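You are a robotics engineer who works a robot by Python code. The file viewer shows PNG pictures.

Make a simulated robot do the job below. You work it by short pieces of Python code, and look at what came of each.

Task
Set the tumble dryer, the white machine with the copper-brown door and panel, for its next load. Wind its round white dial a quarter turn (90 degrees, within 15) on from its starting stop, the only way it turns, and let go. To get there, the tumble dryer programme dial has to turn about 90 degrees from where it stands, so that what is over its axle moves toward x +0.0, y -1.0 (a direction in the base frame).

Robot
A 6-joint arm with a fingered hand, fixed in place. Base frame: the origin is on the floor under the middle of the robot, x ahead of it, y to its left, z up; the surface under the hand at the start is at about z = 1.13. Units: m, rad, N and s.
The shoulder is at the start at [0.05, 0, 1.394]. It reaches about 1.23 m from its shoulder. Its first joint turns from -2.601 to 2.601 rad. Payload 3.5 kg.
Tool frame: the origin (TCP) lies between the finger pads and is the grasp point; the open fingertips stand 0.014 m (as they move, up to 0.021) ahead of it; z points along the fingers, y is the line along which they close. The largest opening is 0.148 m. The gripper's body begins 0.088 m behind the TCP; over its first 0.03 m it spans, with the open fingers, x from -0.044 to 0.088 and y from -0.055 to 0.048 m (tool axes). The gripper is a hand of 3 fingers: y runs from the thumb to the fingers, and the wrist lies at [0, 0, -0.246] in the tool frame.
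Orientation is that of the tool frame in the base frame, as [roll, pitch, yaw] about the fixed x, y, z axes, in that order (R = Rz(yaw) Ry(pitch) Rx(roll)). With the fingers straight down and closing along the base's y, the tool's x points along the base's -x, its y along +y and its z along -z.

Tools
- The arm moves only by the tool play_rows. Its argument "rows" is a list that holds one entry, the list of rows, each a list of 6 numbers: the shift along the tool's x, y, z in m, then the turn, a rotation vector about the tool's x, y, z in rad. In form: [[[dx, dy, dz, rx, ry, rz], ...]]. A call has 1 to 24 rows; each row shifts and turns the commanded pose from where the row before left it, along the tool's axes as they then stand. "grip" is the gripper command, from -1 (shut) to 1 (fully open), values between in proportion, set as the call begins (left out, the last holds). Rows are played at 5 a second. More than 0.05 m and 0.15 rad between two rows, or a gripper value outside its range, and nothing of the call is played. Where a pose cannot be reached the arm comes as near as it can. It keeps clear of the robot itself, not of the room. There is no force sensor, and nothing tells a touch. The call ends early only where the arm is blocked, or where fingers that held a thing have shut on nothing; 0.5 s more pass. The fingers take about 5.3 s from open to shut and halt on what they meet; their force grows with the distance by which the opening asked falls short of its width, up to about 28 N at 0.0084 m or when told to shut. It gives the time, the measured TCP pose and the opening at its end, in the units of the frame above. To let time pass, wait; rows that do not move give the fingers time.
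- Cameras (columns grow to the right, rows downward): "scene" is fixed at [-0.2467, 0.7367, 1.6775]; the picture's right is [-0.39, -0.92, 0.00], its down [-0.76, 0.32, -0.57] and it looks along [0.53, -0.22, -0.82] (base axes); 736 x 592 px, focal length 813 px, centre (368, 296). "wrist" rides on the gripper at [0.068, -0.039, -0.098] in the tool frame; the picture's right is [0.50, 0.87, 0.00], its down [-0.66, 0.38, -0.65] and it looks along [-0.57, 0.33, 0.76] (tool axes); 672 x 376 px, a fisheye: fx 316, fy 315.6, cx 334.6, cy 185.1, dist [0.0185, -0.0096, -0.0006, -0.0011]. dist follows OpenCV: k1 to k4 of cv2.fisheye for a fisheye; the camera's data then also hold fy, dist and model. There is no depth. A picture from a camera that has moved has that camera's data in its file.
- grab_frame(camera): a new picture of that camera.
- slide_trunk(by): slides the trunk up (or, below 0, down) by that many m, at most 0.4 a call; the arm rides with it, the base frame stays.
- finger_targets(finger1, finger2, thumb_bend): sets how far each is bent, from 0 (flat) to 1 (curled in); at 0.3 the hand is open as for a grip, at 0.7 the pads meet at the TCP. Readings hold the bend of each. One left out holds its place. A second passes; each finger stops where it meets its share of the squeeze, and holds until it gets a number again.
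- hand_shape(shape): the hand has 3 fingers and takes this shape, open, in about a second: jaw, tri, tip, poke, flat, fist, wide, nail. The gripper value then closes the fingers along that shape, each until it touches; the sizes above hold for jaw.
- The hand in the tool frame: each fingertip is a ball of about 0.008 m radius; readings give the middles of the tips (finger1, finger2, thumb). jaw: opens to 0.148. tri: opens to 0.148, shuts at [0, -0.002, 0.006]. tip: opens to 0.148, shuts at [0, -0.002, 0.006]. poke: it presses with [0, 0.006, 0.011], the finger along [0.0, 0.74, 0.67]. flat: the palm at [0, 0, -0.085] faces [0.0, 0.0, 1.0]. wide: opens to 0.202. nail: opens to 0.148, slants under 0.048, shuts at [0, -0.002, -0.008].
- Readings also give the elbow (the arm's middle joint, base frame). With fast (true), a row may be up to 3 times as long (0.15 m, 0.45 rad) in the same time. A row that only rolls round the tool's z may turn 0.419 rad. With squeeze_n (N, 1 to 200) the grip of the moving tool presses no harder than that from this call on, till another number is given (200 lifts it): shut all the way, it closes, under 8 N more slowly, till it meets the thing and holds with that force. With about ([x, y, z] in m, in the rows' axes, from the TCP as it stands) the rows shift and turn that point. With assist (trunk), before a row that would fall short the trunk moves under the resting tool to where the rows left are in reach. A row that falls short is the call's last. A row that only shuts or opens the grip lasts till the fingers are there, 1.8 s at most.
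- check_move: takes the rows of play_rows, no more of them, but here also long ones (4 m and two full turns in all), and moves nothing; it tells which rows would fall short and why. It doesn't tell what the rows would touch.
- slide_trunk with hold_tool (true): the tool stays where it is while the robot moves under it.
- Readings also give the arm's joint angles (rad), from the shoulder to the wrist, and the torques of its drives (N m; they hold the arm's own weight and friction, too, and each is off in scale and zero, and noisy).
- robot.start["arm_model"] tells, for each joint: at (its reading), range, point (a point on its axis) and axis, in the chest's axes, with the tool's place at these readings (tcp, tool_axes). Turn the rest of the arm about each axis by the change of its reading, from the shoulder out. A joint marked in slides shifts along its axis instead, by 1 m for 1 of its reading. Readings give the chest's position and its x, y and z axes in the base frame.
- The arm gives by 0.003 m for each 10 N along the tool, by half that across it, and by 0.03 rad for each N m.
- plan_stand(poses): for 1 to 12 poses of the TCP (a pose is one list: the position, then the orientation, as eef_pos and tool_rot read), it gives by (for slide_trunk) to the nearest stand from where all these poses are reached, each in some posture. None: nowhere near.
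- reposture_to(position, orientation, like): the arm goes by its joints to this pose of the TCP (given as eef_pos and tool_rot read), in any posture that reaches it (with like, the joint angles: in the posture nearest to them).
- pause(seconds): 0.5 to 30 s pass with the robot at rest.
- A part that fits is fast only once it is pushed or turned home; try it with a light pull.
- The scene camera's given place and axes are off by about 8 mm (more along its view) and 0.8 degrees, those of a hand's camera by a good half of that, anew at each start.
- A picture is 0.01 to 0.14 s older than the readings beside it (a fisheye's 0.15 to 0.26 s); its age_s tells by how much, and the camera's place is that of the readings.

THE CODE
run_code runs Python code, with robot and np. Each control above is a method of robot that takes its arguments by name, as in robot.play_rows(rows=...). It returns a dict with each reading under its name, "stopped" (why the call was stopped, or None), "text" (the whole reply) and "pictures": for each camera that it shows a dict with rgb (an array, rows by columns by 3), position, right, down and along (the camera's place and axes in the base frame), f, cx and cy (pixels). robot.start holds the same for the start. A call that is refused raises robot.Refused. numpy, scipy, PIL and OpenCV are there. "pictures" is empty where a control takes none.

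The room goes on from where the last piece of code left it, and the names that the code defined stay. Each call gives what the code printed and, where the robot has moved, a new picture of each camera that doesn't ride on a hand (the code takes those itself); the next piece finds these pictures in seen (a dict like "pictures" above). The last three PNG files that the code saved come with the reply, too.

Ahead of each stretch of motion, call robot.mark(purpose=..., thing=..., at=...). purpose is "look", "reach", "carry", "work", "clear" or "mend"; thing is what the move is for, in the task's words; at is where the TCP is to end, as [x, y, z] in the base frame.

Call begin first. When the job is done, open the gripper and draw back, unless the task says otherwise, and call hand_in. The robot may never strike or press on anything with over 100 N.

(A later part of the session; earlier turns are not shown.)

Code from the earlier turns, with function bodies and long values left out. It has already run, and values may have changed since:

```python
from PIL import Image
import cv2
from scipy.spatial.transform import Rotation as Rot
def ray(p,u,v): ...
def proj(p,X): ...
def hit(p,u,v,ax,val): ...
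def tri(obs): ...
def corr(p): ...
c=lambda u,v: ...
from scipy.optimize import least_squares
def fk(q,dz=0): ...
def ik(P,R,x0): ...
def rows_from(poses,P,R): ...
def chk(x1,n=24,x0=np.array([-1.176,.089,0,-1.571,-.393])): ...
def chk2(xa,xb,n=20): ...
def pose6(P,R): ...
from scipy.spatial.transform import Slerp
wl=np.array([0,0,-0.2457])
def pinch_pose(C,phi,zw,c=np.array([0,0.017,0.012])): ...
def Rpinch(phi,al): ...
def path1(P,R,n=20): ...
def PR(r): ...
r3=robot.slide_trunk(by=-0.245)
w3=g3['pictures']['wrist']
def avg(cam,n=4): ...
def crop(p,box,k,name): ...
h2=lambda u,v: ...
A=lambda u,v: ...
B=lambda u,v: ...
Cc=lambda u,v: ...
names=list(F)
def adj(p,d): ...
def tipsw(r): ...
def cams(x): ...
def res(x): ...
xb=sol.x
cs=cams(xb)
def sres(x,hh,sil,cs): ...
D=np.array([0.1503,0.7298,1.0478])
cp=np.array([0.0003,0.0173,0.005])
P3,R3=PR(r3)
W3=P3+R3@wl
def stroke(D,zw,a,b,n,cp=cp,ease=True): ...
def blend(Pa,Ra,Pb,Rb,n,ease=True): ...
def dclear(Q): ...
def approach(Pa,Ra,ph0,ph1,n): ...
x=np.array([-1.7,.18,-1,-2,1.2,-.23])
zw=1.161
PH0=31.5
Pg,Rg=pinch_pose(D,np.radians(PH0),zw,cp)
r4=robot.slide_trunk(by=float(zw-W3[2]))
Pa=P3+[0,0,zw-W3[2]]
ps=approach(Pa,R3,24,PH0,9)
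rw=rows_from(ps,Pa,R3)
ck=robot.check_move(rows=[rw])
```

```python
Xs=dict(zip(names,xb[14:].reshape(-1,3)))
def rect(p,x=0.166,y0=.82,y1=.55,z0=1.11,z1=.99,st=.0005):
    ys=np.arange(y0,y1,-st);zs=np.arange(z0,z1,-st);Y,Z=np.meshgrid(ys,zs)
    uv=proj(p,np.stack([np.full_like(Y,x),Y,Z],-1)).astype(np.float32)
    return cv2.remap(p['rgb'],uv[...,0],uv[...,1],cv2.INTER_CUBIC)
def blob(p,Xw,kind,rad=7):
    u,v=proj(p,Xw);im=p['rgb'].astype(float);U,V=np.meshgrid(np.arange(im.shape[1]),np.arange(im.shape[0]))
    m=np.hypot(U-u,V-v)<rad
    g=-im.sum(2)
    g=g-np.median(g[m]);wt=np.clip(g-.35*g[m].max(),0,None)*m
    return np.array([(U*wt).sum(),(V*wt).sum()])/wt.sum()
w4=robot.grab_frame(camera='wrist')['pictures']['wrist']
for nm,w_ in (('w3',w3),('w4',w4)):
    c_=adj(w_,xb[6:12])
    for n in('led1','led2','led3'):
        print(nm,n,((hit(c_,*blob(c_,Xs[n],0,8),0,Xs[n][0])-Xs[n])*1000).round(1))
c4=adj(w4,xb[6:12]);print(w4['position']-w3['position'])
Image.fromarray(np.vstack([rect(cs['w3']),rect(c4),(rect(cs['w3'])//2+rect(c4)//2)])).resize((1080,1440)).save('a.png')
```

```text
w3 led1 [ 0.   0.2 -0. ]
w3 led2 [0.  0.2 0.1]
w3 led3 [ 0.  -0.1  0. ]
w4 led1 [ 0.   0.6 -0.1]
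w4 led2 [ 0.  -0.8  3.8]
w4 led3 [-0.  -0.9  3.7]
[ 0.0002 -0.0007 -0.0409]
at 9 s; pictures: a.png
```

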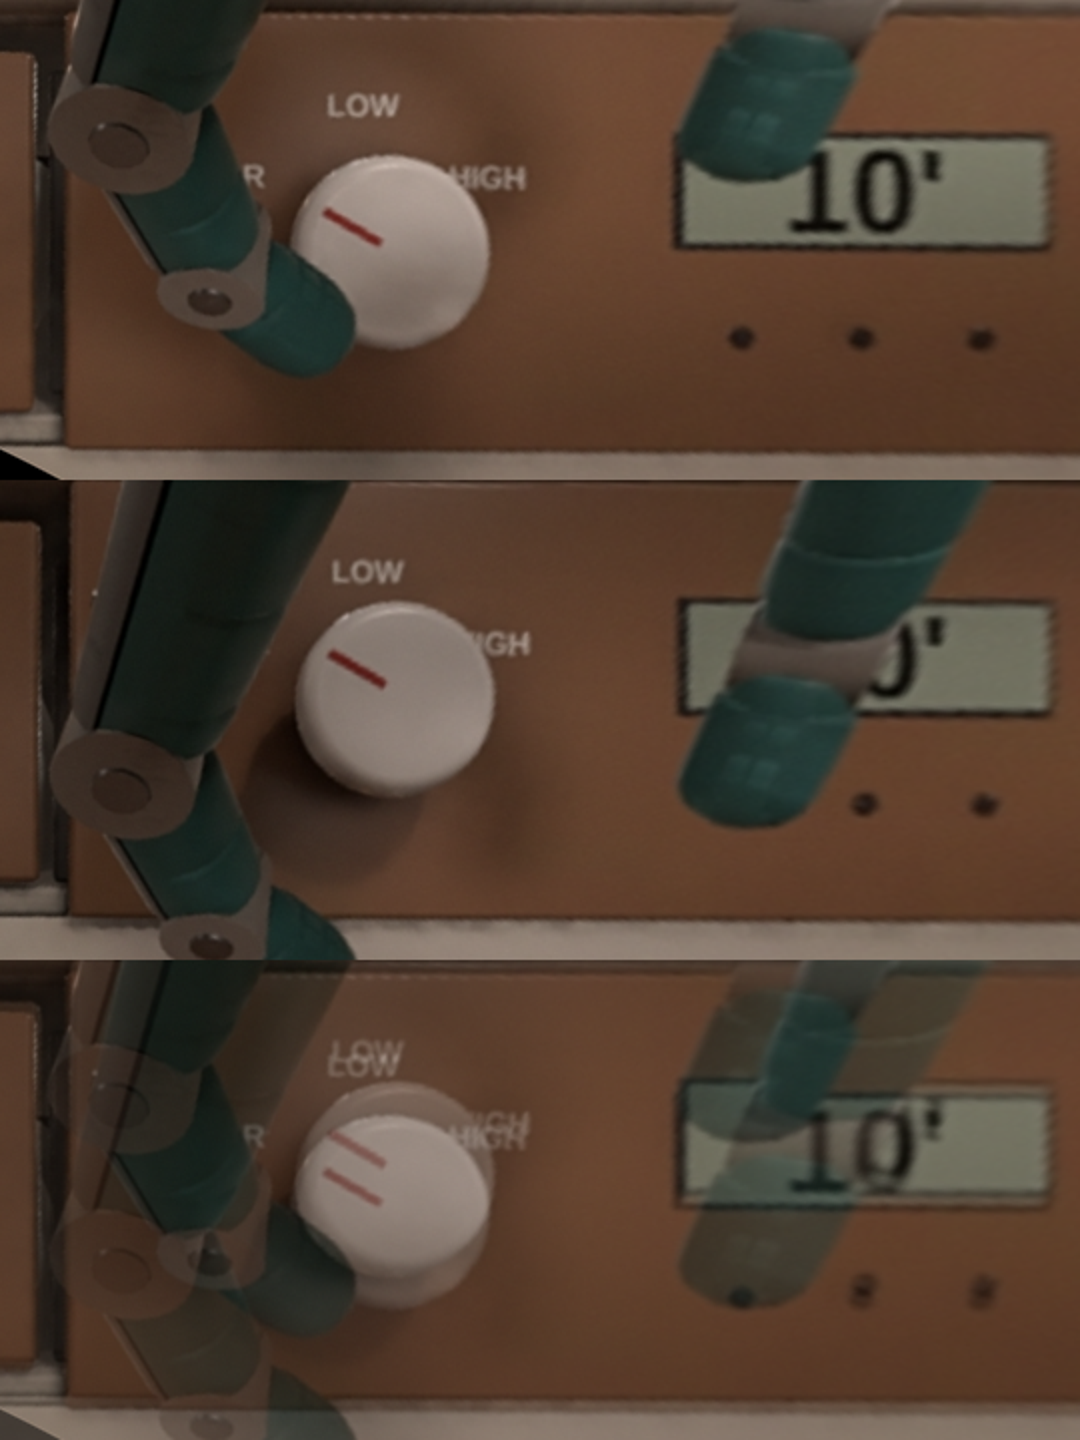

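```python
r5=robot.play_rows(rows=[rw],grip=-0.05);print(r5['text'],pose6(Pg,Rg),np.round(tipsw(r5),4))
s5=robot.grab_frame(camera='scene')['pictures']['scene'];w5=robot.grab_frame(camera='wrist')['pictures']['wrist']
Image.fromarray(w5['rgb']).resize((1344,752),Image.LANCZOS).save('w5.png')
crop(s5,(130,270,290,400),7,'c.png')
```

```text
time_s: 11.5
eef_pos: [0.1374, 0.7231, 1.0391]
tool_rot: [2.2, 0.547, 1.573]
finger_gap: 0.0702
shape: jaw
bend: [0.51, 0.51, 0.51]
fingertips: [[0.0363, 0.0218, 0.0046], [-0.0367, 0.0217, 0.0056], [-0.0001, -0.0438, 0.0062]]
joint angles: [-1.71, 0.0, 0.183, 0.183, -0.986, -1.997, 1.194]
joint torques: [0.35, -0.24, 0.14, 0.12, -0.77, -0.13, -0.02]
elbow: [-0.0493, 0.6967, 1.1636]
joints allow a turn about the tool's z of: [1.745, -4.189]
trunk travel left (down, up): [-0.677, 0.293]
chest position: [-0.0004, 0.0009, 1.1629]
chest axes: [[1.0, 0.0, 0.0], [0.0, 1.0, -0.0001], [0.0, 0.0001, 1.0]] [0.13611729120192248, 0.7237461034795447, 1.0384951030060212, 2.1963107508261803, 0.5497787143782138, 1.5707963267948968] [[0.1539 0.7619 1.033 ]
 [0.1548 0.6992 1.0704]
 [0.1167 0.7027 1.0058]]
at 12 s; pictures: scene, w5.png, c.png
```

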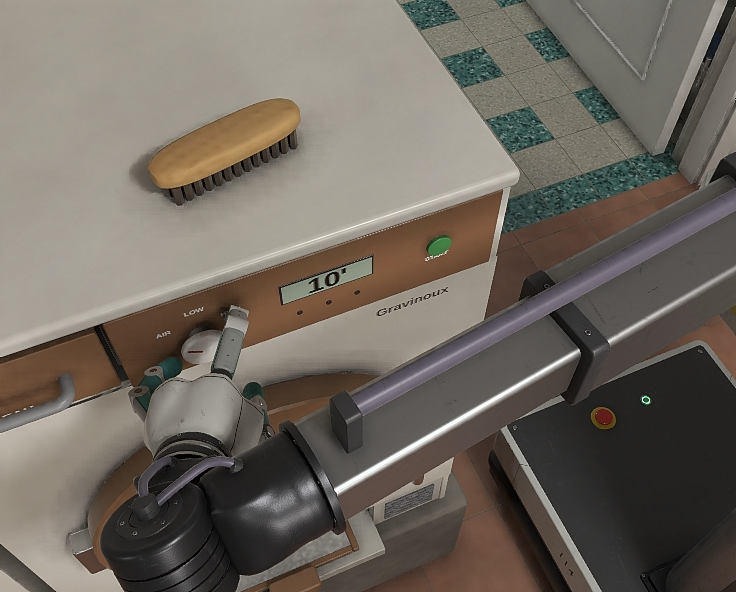

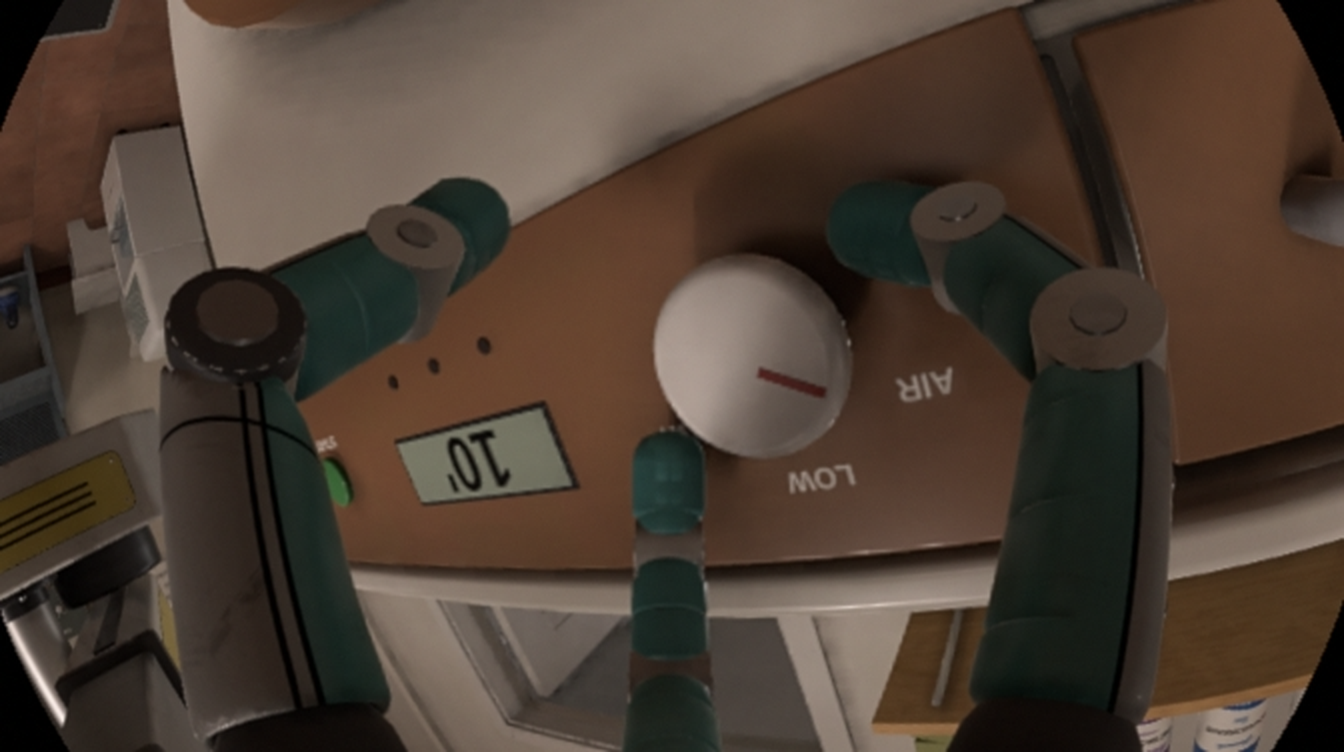

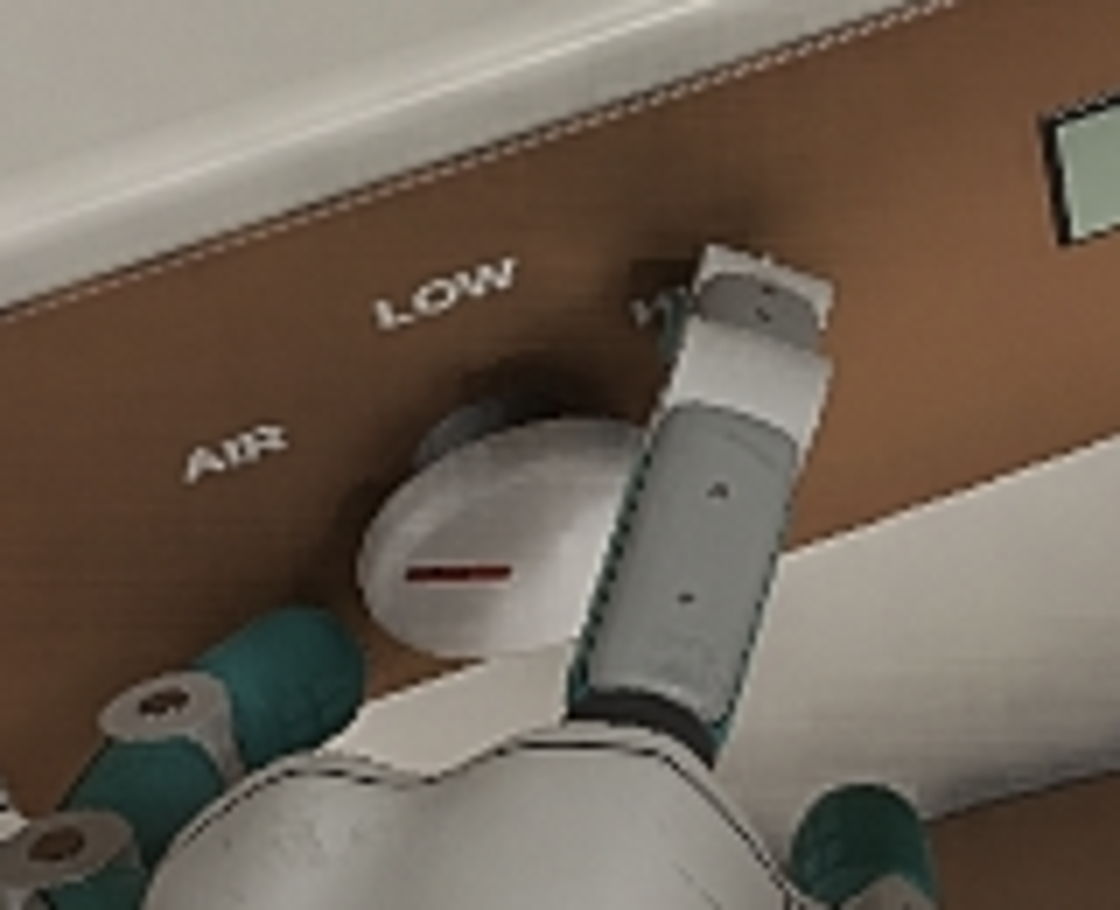

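```python
def pnp(w_,ob):
    c_=adj(w_,xb[6:12])
    f=lambda d:np.r_[np.concatenate([proj(adj(c_,d),Xs[n])-uv for n,uv in ob.items()])/.5,d[:3]/.002,d[3:]/.004]
    so=least_squares(f,np.zeros(6),x_scale=.001);print('pnp',so.x.round(4),so.cost);return adj(c_,so.x)
c5=pnp(w5,dict(led1=h2(484,345),led2=h2(433,366),led3=h2(393,382),dBL=h2(545,402),dBR=h2(395,440),dTR=h2(421,506),O=h2(828,479),pin=h2(758,373),pout=h2(826,393),Rr=h2(909,391),pBL=h2(1017,7)))
print(tri([(c5,*h2(873,227)),(cs['s'],*c(300,670))]))
print(tri([(c5,*h2(466,221)),(cs['s'],*c(862,845))]))
M3=np.c_[cs['w3']['right'],cs['w3']['down'],cs['w3']['along']];Rct=M3.T@R3;Pct=M3.T@(P3-cs['w3']['position'])
def toolof(c_):
    M=np.c_[c_['right'],c_['down'],c_['along']];return c_['position']+M@Pct,M@Rct
P5,R5=toolof(c5);print([(P5+R5@t).round(4) for t in r5['fingertips']],'pinch',(P5+R5@cp).round(4),D)
print(proj(c5,D)*2+1)
```

```text
pnp [-0.001  -0.0021 -0.      0.0019 -0.0033  0.0012] 9.24482601346518
(array([0.15391266, 0.76260392, 1.03025753]), [array([ 0.9, -0.2]), array([ 0.4, -0. ])])
(array([0.11565731, 0.7019394 , 1.0029888 ]), [array([-0.8, -0. ]), array([-0.2, -0.2])])
[array([0.1517, 0.761 , 1.0307]), array([0.1523, 0.6981, 1.0679]), array([0.114 , 0.7021, 1.0035])] pinch [0.1493 0.7282 1.046 ] [0.1503 0.7298 1.0478]
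[749.13061229 358.25981206]
at 12 s; pictures: none, as the robot has not moved
```

```python
r6=robot.finger_targets(finger1=0.62,finger2=0.62);print(r6['text'])
s6=robot.grab_frame(camera='scene')['pictures']['scene'];w6=robot.grab_frame(camera='wrist')['pictures']['wrist']
Image.fromarray(w6['rgb']).resize((1344,752),Image.LANCZOS).save('w5.png')
crop(s6,(130,270,290,400),7,'c.png')
ft=np.array(r6['fingertips']);print(np.linalg.norm(ft[0]-ft[1]),(ft[0]+ft[1])/2)
```

```text
time_s: 12.8
eef_pos: [0.1363, 0.7236, 1.0395]
tool_rot: [2.197, 0.547, 1.571]
finger_gap: 0.048
shape: fingers
bend: [0.57, 0.58, 0.51]
fingertips: [[0.0273, 0.0133, 0.0086], [-0.0259, 0.0137, 0.0066], [-0.0001, -0.0438, 0.0062]]
joint angles: [-1.71, 0.0, 0.183, 0.183, -0.988, -1.997, 1.194]
joint torques: [-0.69, -0.19, -0.22, -0.07, -0.22, -0.42, -0.06]
elbow: [-0.0502, 0.6997, 1.163]
trunk travel left (down, up): [-0.677, 0.293]
chest position: [-0.0003, 0.0009, 1.1629]
chest axes: [[1.0, -0.0003, -0.0001], [0.0003, 1.0, -0.0001], [0.0001, 0.0001, 1.0]]
0.05323908338805243 [0.0007 0.0135 0.0076]
at 13 s; pictures: scene, w5.png, c.png
```

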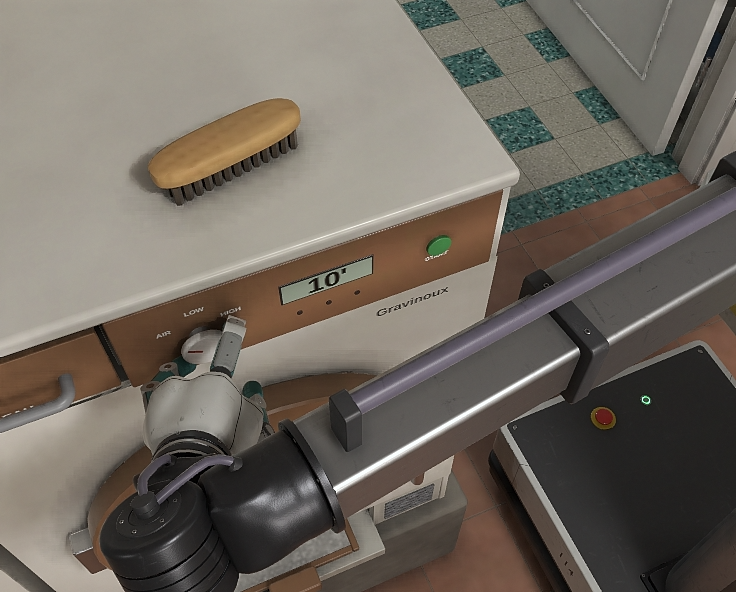

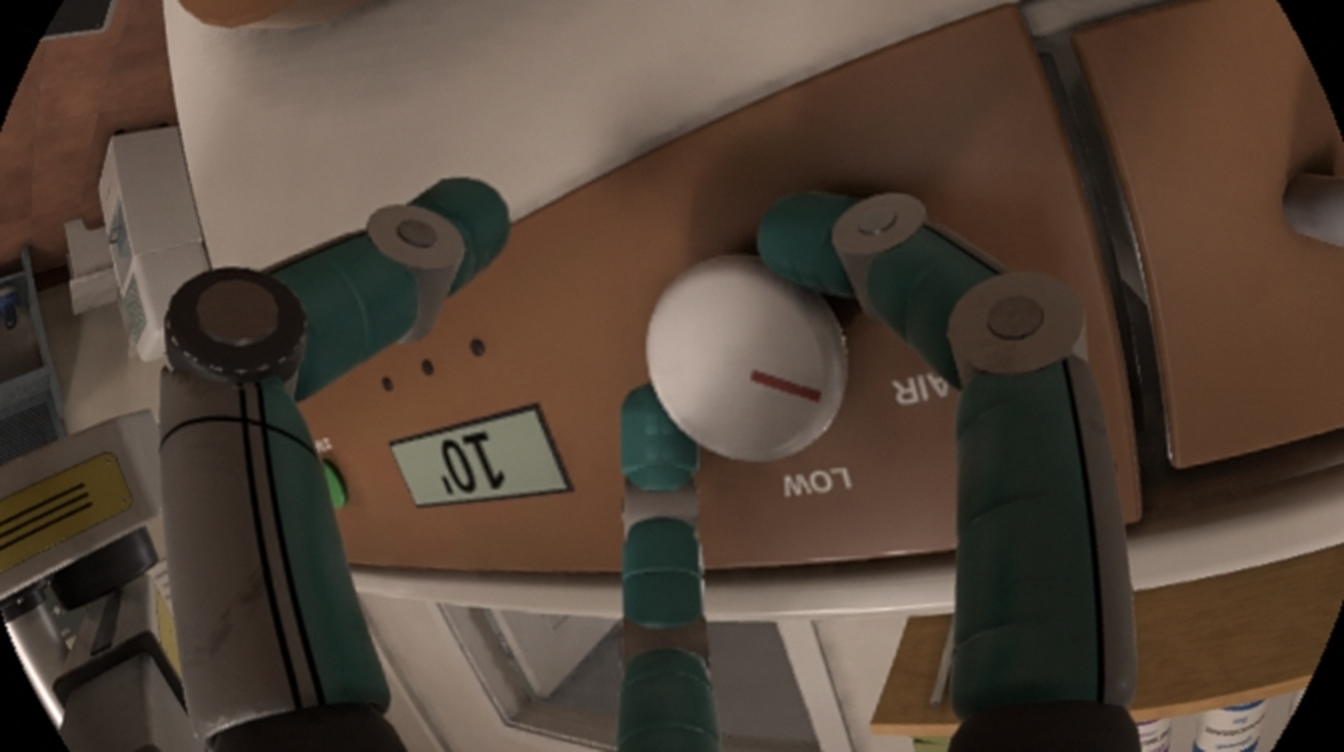

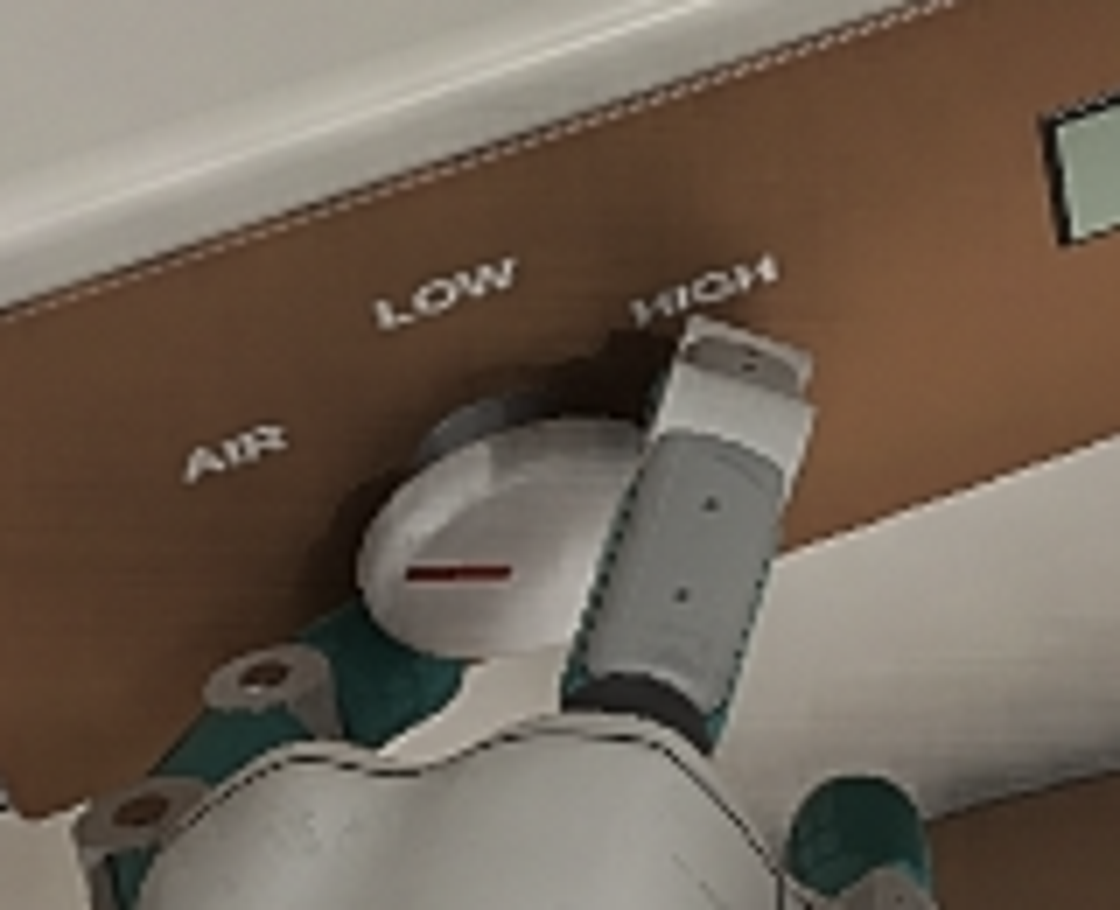

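```python
c6=pnp(w6,dict(led1=h2(478,347),led2=h2(428,367),led3=h2(388,384),dBL=h2(539,404),dBR=h2(390,442),dTR=h2(416,508),O=h2(823,482),pin=h2(752,376),pout=h2(821,396),Rr=h2(905,393),pBL=h2(1012,4)))
P6,R6=toolof(c6);T6=[(P6+R6@t) for t in ft];print(np.round(T6,4),[round(np.hypot(*(t-D)[1:]),4) for t in T6],'dial in tool',(R6.T@(D-P6)).round(4),(P6-P5).round(4),Rot.from_matrix(R6@R5.T).as_rotvec().round(4))
print(tri([(c6,*h2(802,237)),(cs['s'],*c(400,660))]))
u0=np.array([0,np.sin(np.radians(PH0)),np.cos(np.radians(PH0))]);print([((t-D)@u0).round(4) for t in T6])
```

```text
pnp [-0.0008 -0.0021  0.0001  0.0029 -0.0017  0.0015] 10.798330880004222
[[0.1517 0.7492 1.0277]
 [0.1502 0.7044 1.0564]
 [0.116  0.7027 1.0035]] [np.float64(0.0279), np.float64(0.0269), np.float64(0.0519)] dial in tool [0.0003 0.0183 0.0033] [0.0019 0.0006 0.0001] [ 0.0012 -0.0042  0.0016]
(array([0.15164729, 0.75032084, 1.02798282]), [array([ 0.5, -0.1]), array([ 0.2, -0. ])])
[np.float64(-0.007), np.float64(-0.0059), np.float64(-0.0519)]
at 13 s; pictures: none, as the robot has not moved
```

```python
cp2=(ft[0]+ft[1])/2;Q0=Pg+Rg@cp2
uu=lambda f:np.array([0,np.sin(np.radians(f)),np.cos(np.radians(f))])
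def held(f): return pinch_pose(Q0-0.0062*(uu(f)-u0),np.radians(f),zw,cp2)
print(held(PH0)[0]-Pg)
def stroke2(a,b,n):
    ph=np.linspace(a,b,400);Rs=Rot.from_matrix([held(f)[1] for f in ph])
    arc=np.r_[0,np.cumsum((Rs[:-1].inv()*Rs[1:]).magnitude())]
    v=np.minimum(1,np.minimum(np.arange(n)+.8,n-np.arange(n)-.2)/3);t=np.cumsum(v)/v.sum()
    return [held(f) for f in np.interp(t*arc[-1],arc,ph)]
PH1=-57.5
ps=stroke2(PH0,PH1,24);rw=rows_from(ps,Pg,Rg);print(np.degrees(np.arccos(ps[-1][1][0,2])),np.linalg.norm(np.array(rw)[:,3:],axis=1).max())
ck=robot.check_move(rows=[rw]);print(ck['text'])
if ck['text'].startswith('every'):
    robot.mark(purpose='work',thing='tumble dryer programme dial',at=[float(v) for v in ps[-1][0]])
    r7=robot.play_rows(rows=[rw]);Pe,Re=ps[-1];print(r7['text'],pose6(Pe,Re))
    s7=robot.grab_frame(camera='scene')['pictures']['scene'];w7=robot.grab_frame(camera='wrist')['pictures']['wrist']
    Image.fromarray(w7['rgb']).resize((1344,752),Image.LANCZOS).save('w5.png')
    Image.fromarray(np.vstack([rect(q,.145,.80,.66,1.10,1.0,.0002) for q in (c6,adj(w7,xb[6:12]))])).save('a.png')
```

```text
[-7.44514742e-06  8.43828011e-06  1.37700216e-05]
60.88976121515328 0.08187477789125021
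every row is in reach
fingertips at the last pose, as now bent (base frame): [[0.152, 0.751, 1.069], [0.151, 0.722, 1.024], [0.1, 0.758, 1.032]]
time_s: 17.9
eef_pos: [0.1373, 0.7356, 1.0469]
tool_rot: [2.63, -1.003, 1.572]
finger_gap: 0.0463
shape: fingers
bend: [0.58, 0.58, 0.51]
fingertips: [[0.026, 0.012, 0.0084], [-0.0256, 0.0117, 0.009], [-0.0001, -0.0438, 0.0062]]
joint angles: [-1.63, 0.0, 0.058, 0.058, -0.848, -0.787, 2.283]
joint torques: [-1.06, -0.24, 0.09, 0.18, -0.61, 0.91, 0.0]
elbow: [0.0249, 0.4544, 1.1635]
joints allow a turn about the tool's z of: [0.698, -5.236]
trunk travel left (down, up): [-0.677, 0.293]
chest position: [0.0008, -0.0004, 1.1624]
chest axes: [[1.0, 0.0, -0.0002], [0.0, 1.0, -0.0004], [0.0002, 0.0004, 1.0]] [0.13469067955728578, 0.7357674416705229, 1.0450700465014016, 2.6335231407524646, -1.0035643198967394, 1.570796326794897]
at 18 s; pictures: scene, w5.png, a.png
```

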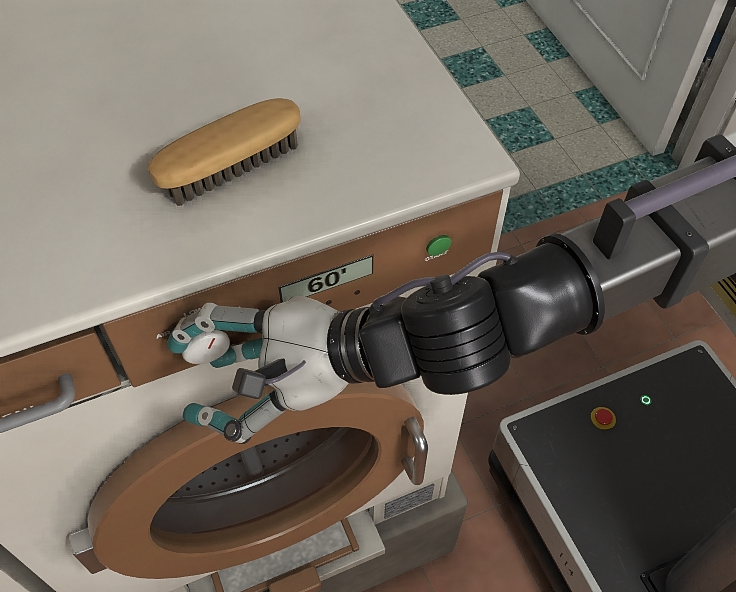

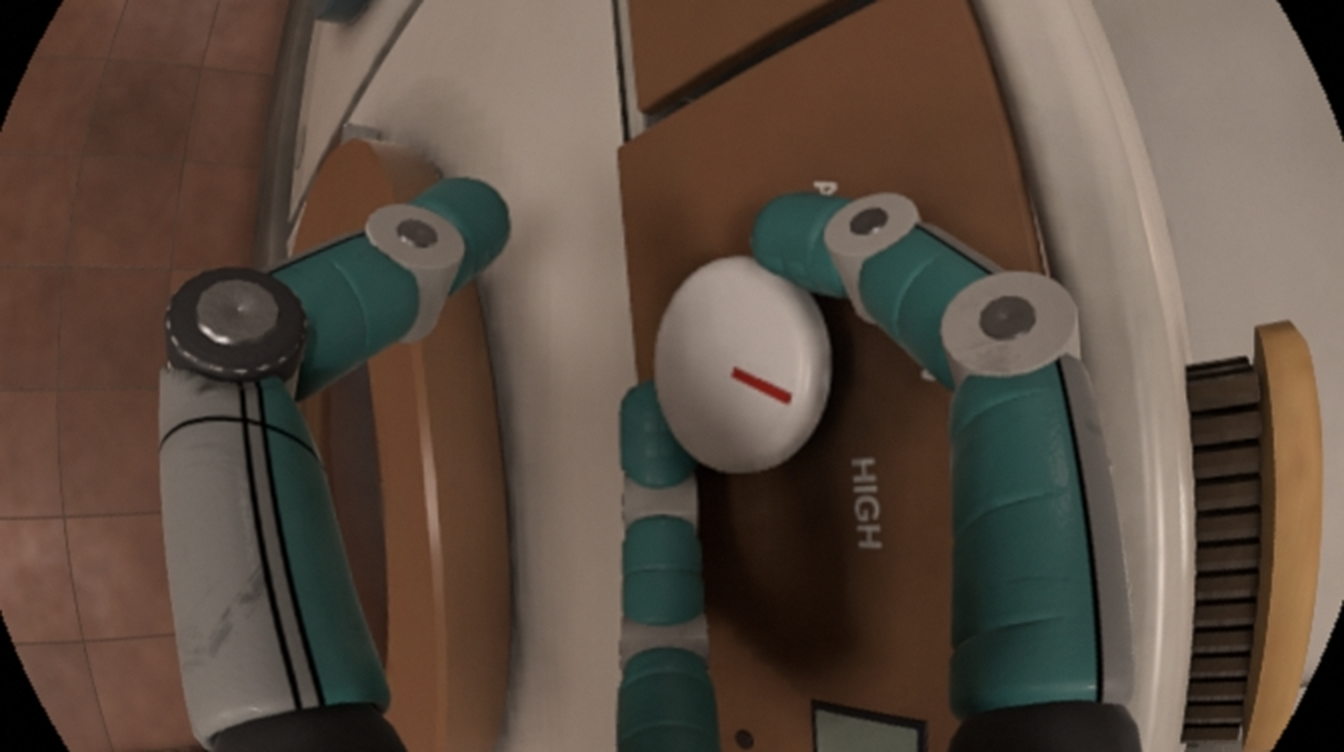

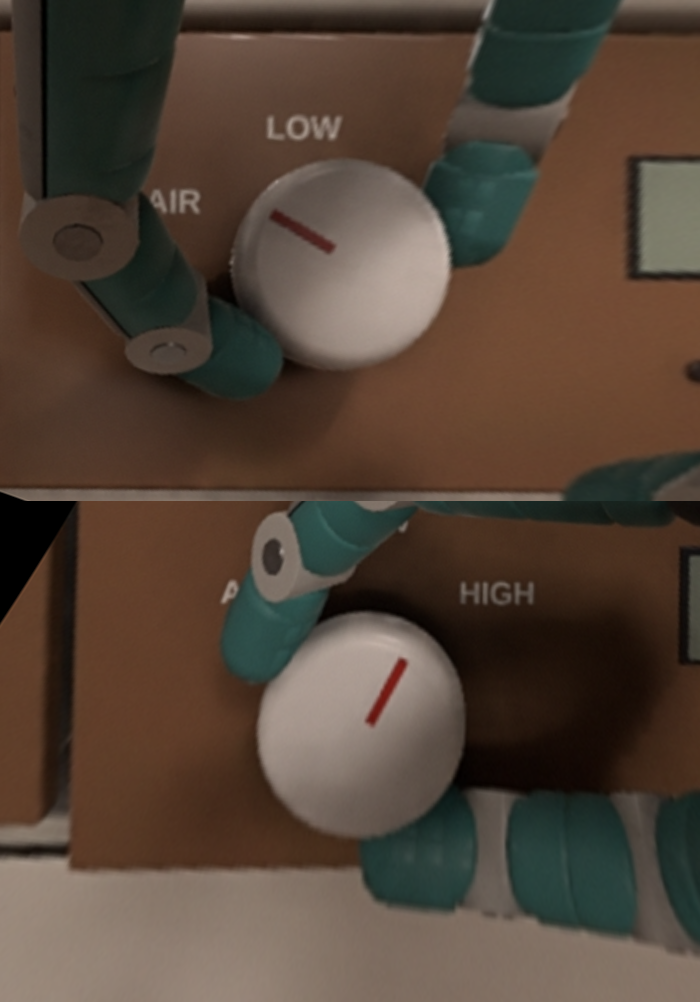

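```python
We=Pe+Re@wl;n=14;ps=[]
al0=np.arccos(Re[0,2])
for t in np.linspace(0,1,n+1)[1:]:
    e1=1-(1-t)**2 if t>.08 else .06
    t2=np.clip((t-.15)/.85,0,1);e2=t2*t2*(3-2*t2)
    R=Rpinch(np.radians(PH1),al0+np.radians(14)*e2);ps.append((We+[-.052*e1,0,0]-R@wl,R))
rw=rows_from(ps,Pe,Re);ck=robot.check_move(rows=[rw]);print(ck['text'])
assert ck['text'].startswith('every')
robot.mark(purpose='clear',thing='tumble dryer programme dial',at=[float(v) for v in ps[-1][0]])
r8=robot.finger_targets(finger1=0.525,finger2=0.525);print(r8['text'])
f8=np.array(r8['fingertips']);sep=np.linalg.norm(f8[0]-f8[1]);print(sep)
w8=robot.grab_frame(camera='wrist')['pictures']['wrist'];Image.fromarray(w8['rgb']).resize((1344,752),Image.LANCZOS).save('w5.png')
if sep>.065:
    r9=robot.play_rows(rows=[rw],grip=1);print(r9['text'])
```

```text
every row is in reach
fingertips at the last pose, as now bent (base frame): [[0.042, 0.773, 1.053], [0.042, 0.745, 1.01], [-0.012, 0.769, 1.025]]
time_s: 18.8
eef_pos: [0.1352, 0.7362, 1.0465]
tool_rot: [2.628, -1.003, 1.574]
finger_gap: 0.0583
shape: fingers
bend: [0.52, 0.52, 0.51]
fingertips: [[0.0363, 0.0203, 0.0065], [-0.036, 0.0201, 0.005], [-0.0001, -0.0438, 0.0062]]
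joint angles: [-1.632, 0.0, 0.058, 0.058, -0.85, -0.787, 2.283]
joint torques: [0.22, -0.21, 0.02, 0.29, -0.51, 0.51, 0.03]
elbow: [0.023, 0.4563, 1.1635]
trunk travel left (down, up): [-0.677, 0.293]
chest position: [0.0005, -0.0006, 1.1624]
chest axes: [[1.0, 0.0002, 0.0], [-0.0002, 1.0, -0.0002], [0.0, 0.0002, 1.0]]
0.07231583505706064
time_s: 22.0
eef_pos: [0.0285, 0.7554, 1.0357]
tool_rot: [2.879, -1.007, 1.573]
finger_gap: 0.1477
shape: jaw
bend: [0.3, 0.3, 0.3]
fingertips: [[0.0705, 0.0408, 0.0052], [-0.0712, 0.0407, 0.0073], [-0.0002, -0.0825, 0.0065]]
joint angles: [-1.724, 0.0, 0.061, 0.061, -0.637, -0.696, 2.175]
joint torques: [0.46, -0.27, 0.14, 0.28, -0.3, 0.76, 0.01]
elbow: [-0.0195, 0.4533, 1.1626]
joints allow a turn about the tool's z of: [0.698, -5.061]
trunk travel left (down, up): [-0.677, 0.293]
chest position: [0.0005, -0.0006, 1.1624]
chest axes: [[1.0, 0.0, 0.0001], [0.0, 1.0, -0.0002], [-0.0001, 0.0002, 1.0]]
at 22 s; pictures: scene, w5.png
```

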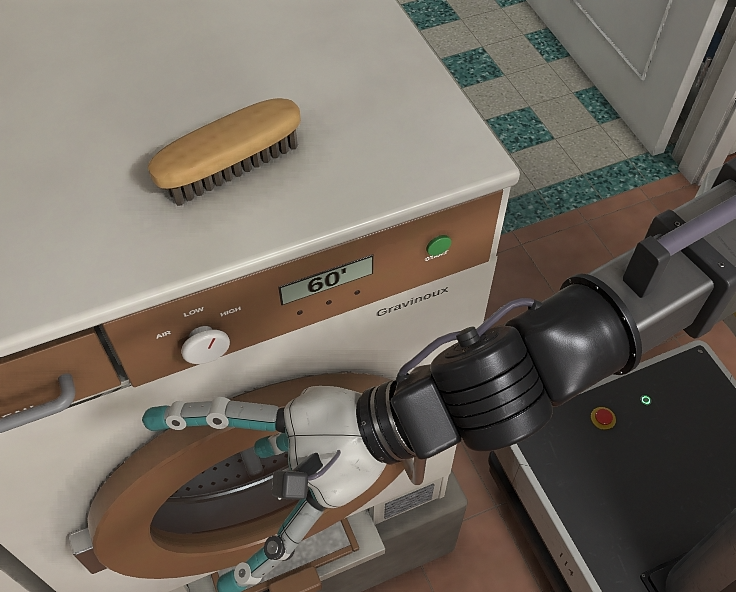

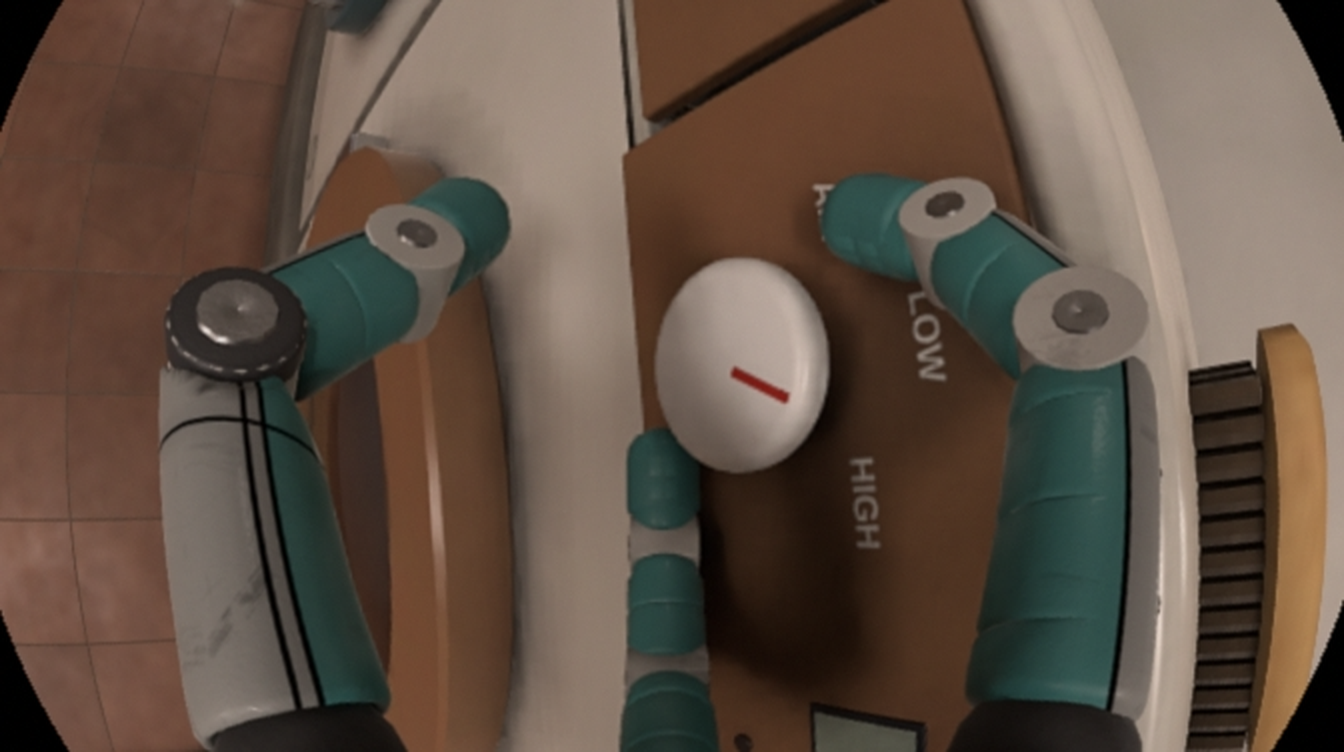

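```python
s9=robot.grab_frame(camera='scene')['pictures']['scene'];w9=robot.grab_frame(camera='wrist')['pictures']['wrist']
ims=[]
for nm,q in (('scene start',cs['s']),('scene end',adj(s9,xb[:6])),('wrist start',c5),('wrist released',adj(w8,xb[6:12]))):
    im=rect(q,.145,.775,.685,1.093,1.003,.0002);ims.append(im);a=im.astype(float)
    m=(a[...,0]>1.9*a[...,1])&(a[...,1]<1.25*a[...,2]+4)&(a[...,0]>70);Y,Xg=np.nonzero(m);k=np.hypot(Xg-225,Y-225)<100;pts=np.c_[Xg[k],-Y[k]].astype(float)
    v=np.linalg.svd(pts-pts.mean(0),full_matrices=False)[2][0];v*=np.sign(v[1]);print(nm,len(pts),np.degrees(np.arctan2(v[0],v[1])).round(1))
Image.fromarray(np.vstack([np.hstack(ims[:2]),np.hstack(ims[2:])])).save('a.png')
```

```text
scene start 431 -58.8
scene end 432 28.9
wrist start 118 -56.5
wrist released 443 28.9
at 22 s; pictures: a.png
```

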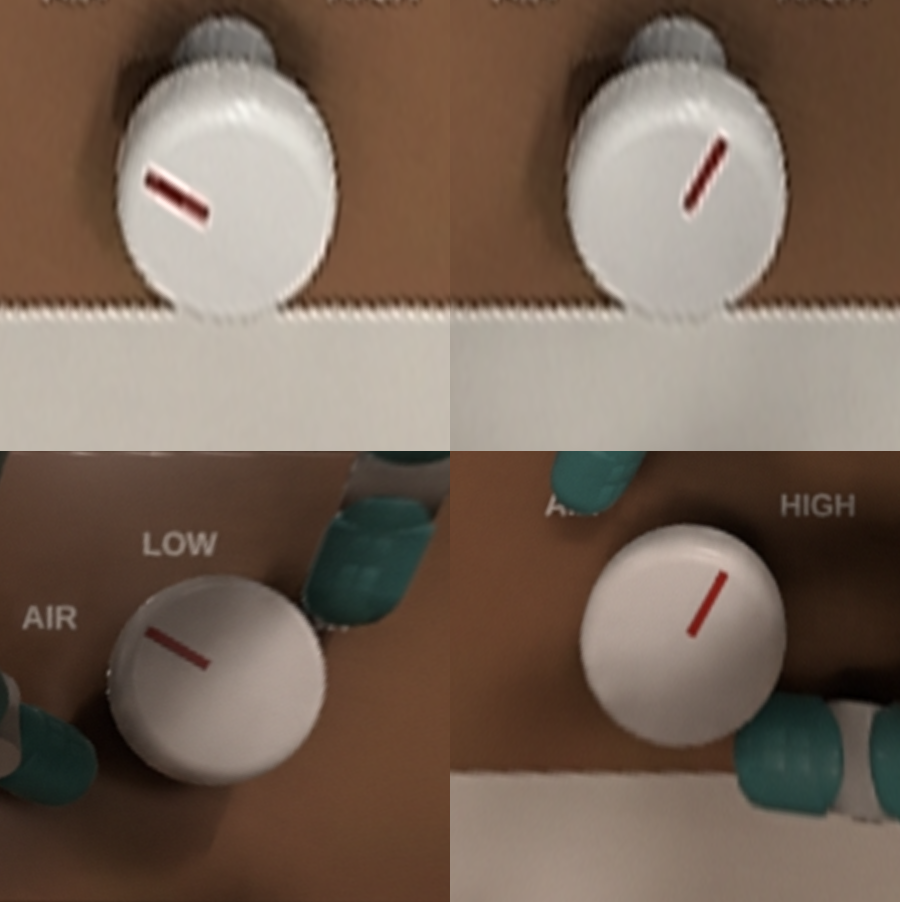

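Request:
hand_in()

```text
Handed in.
```

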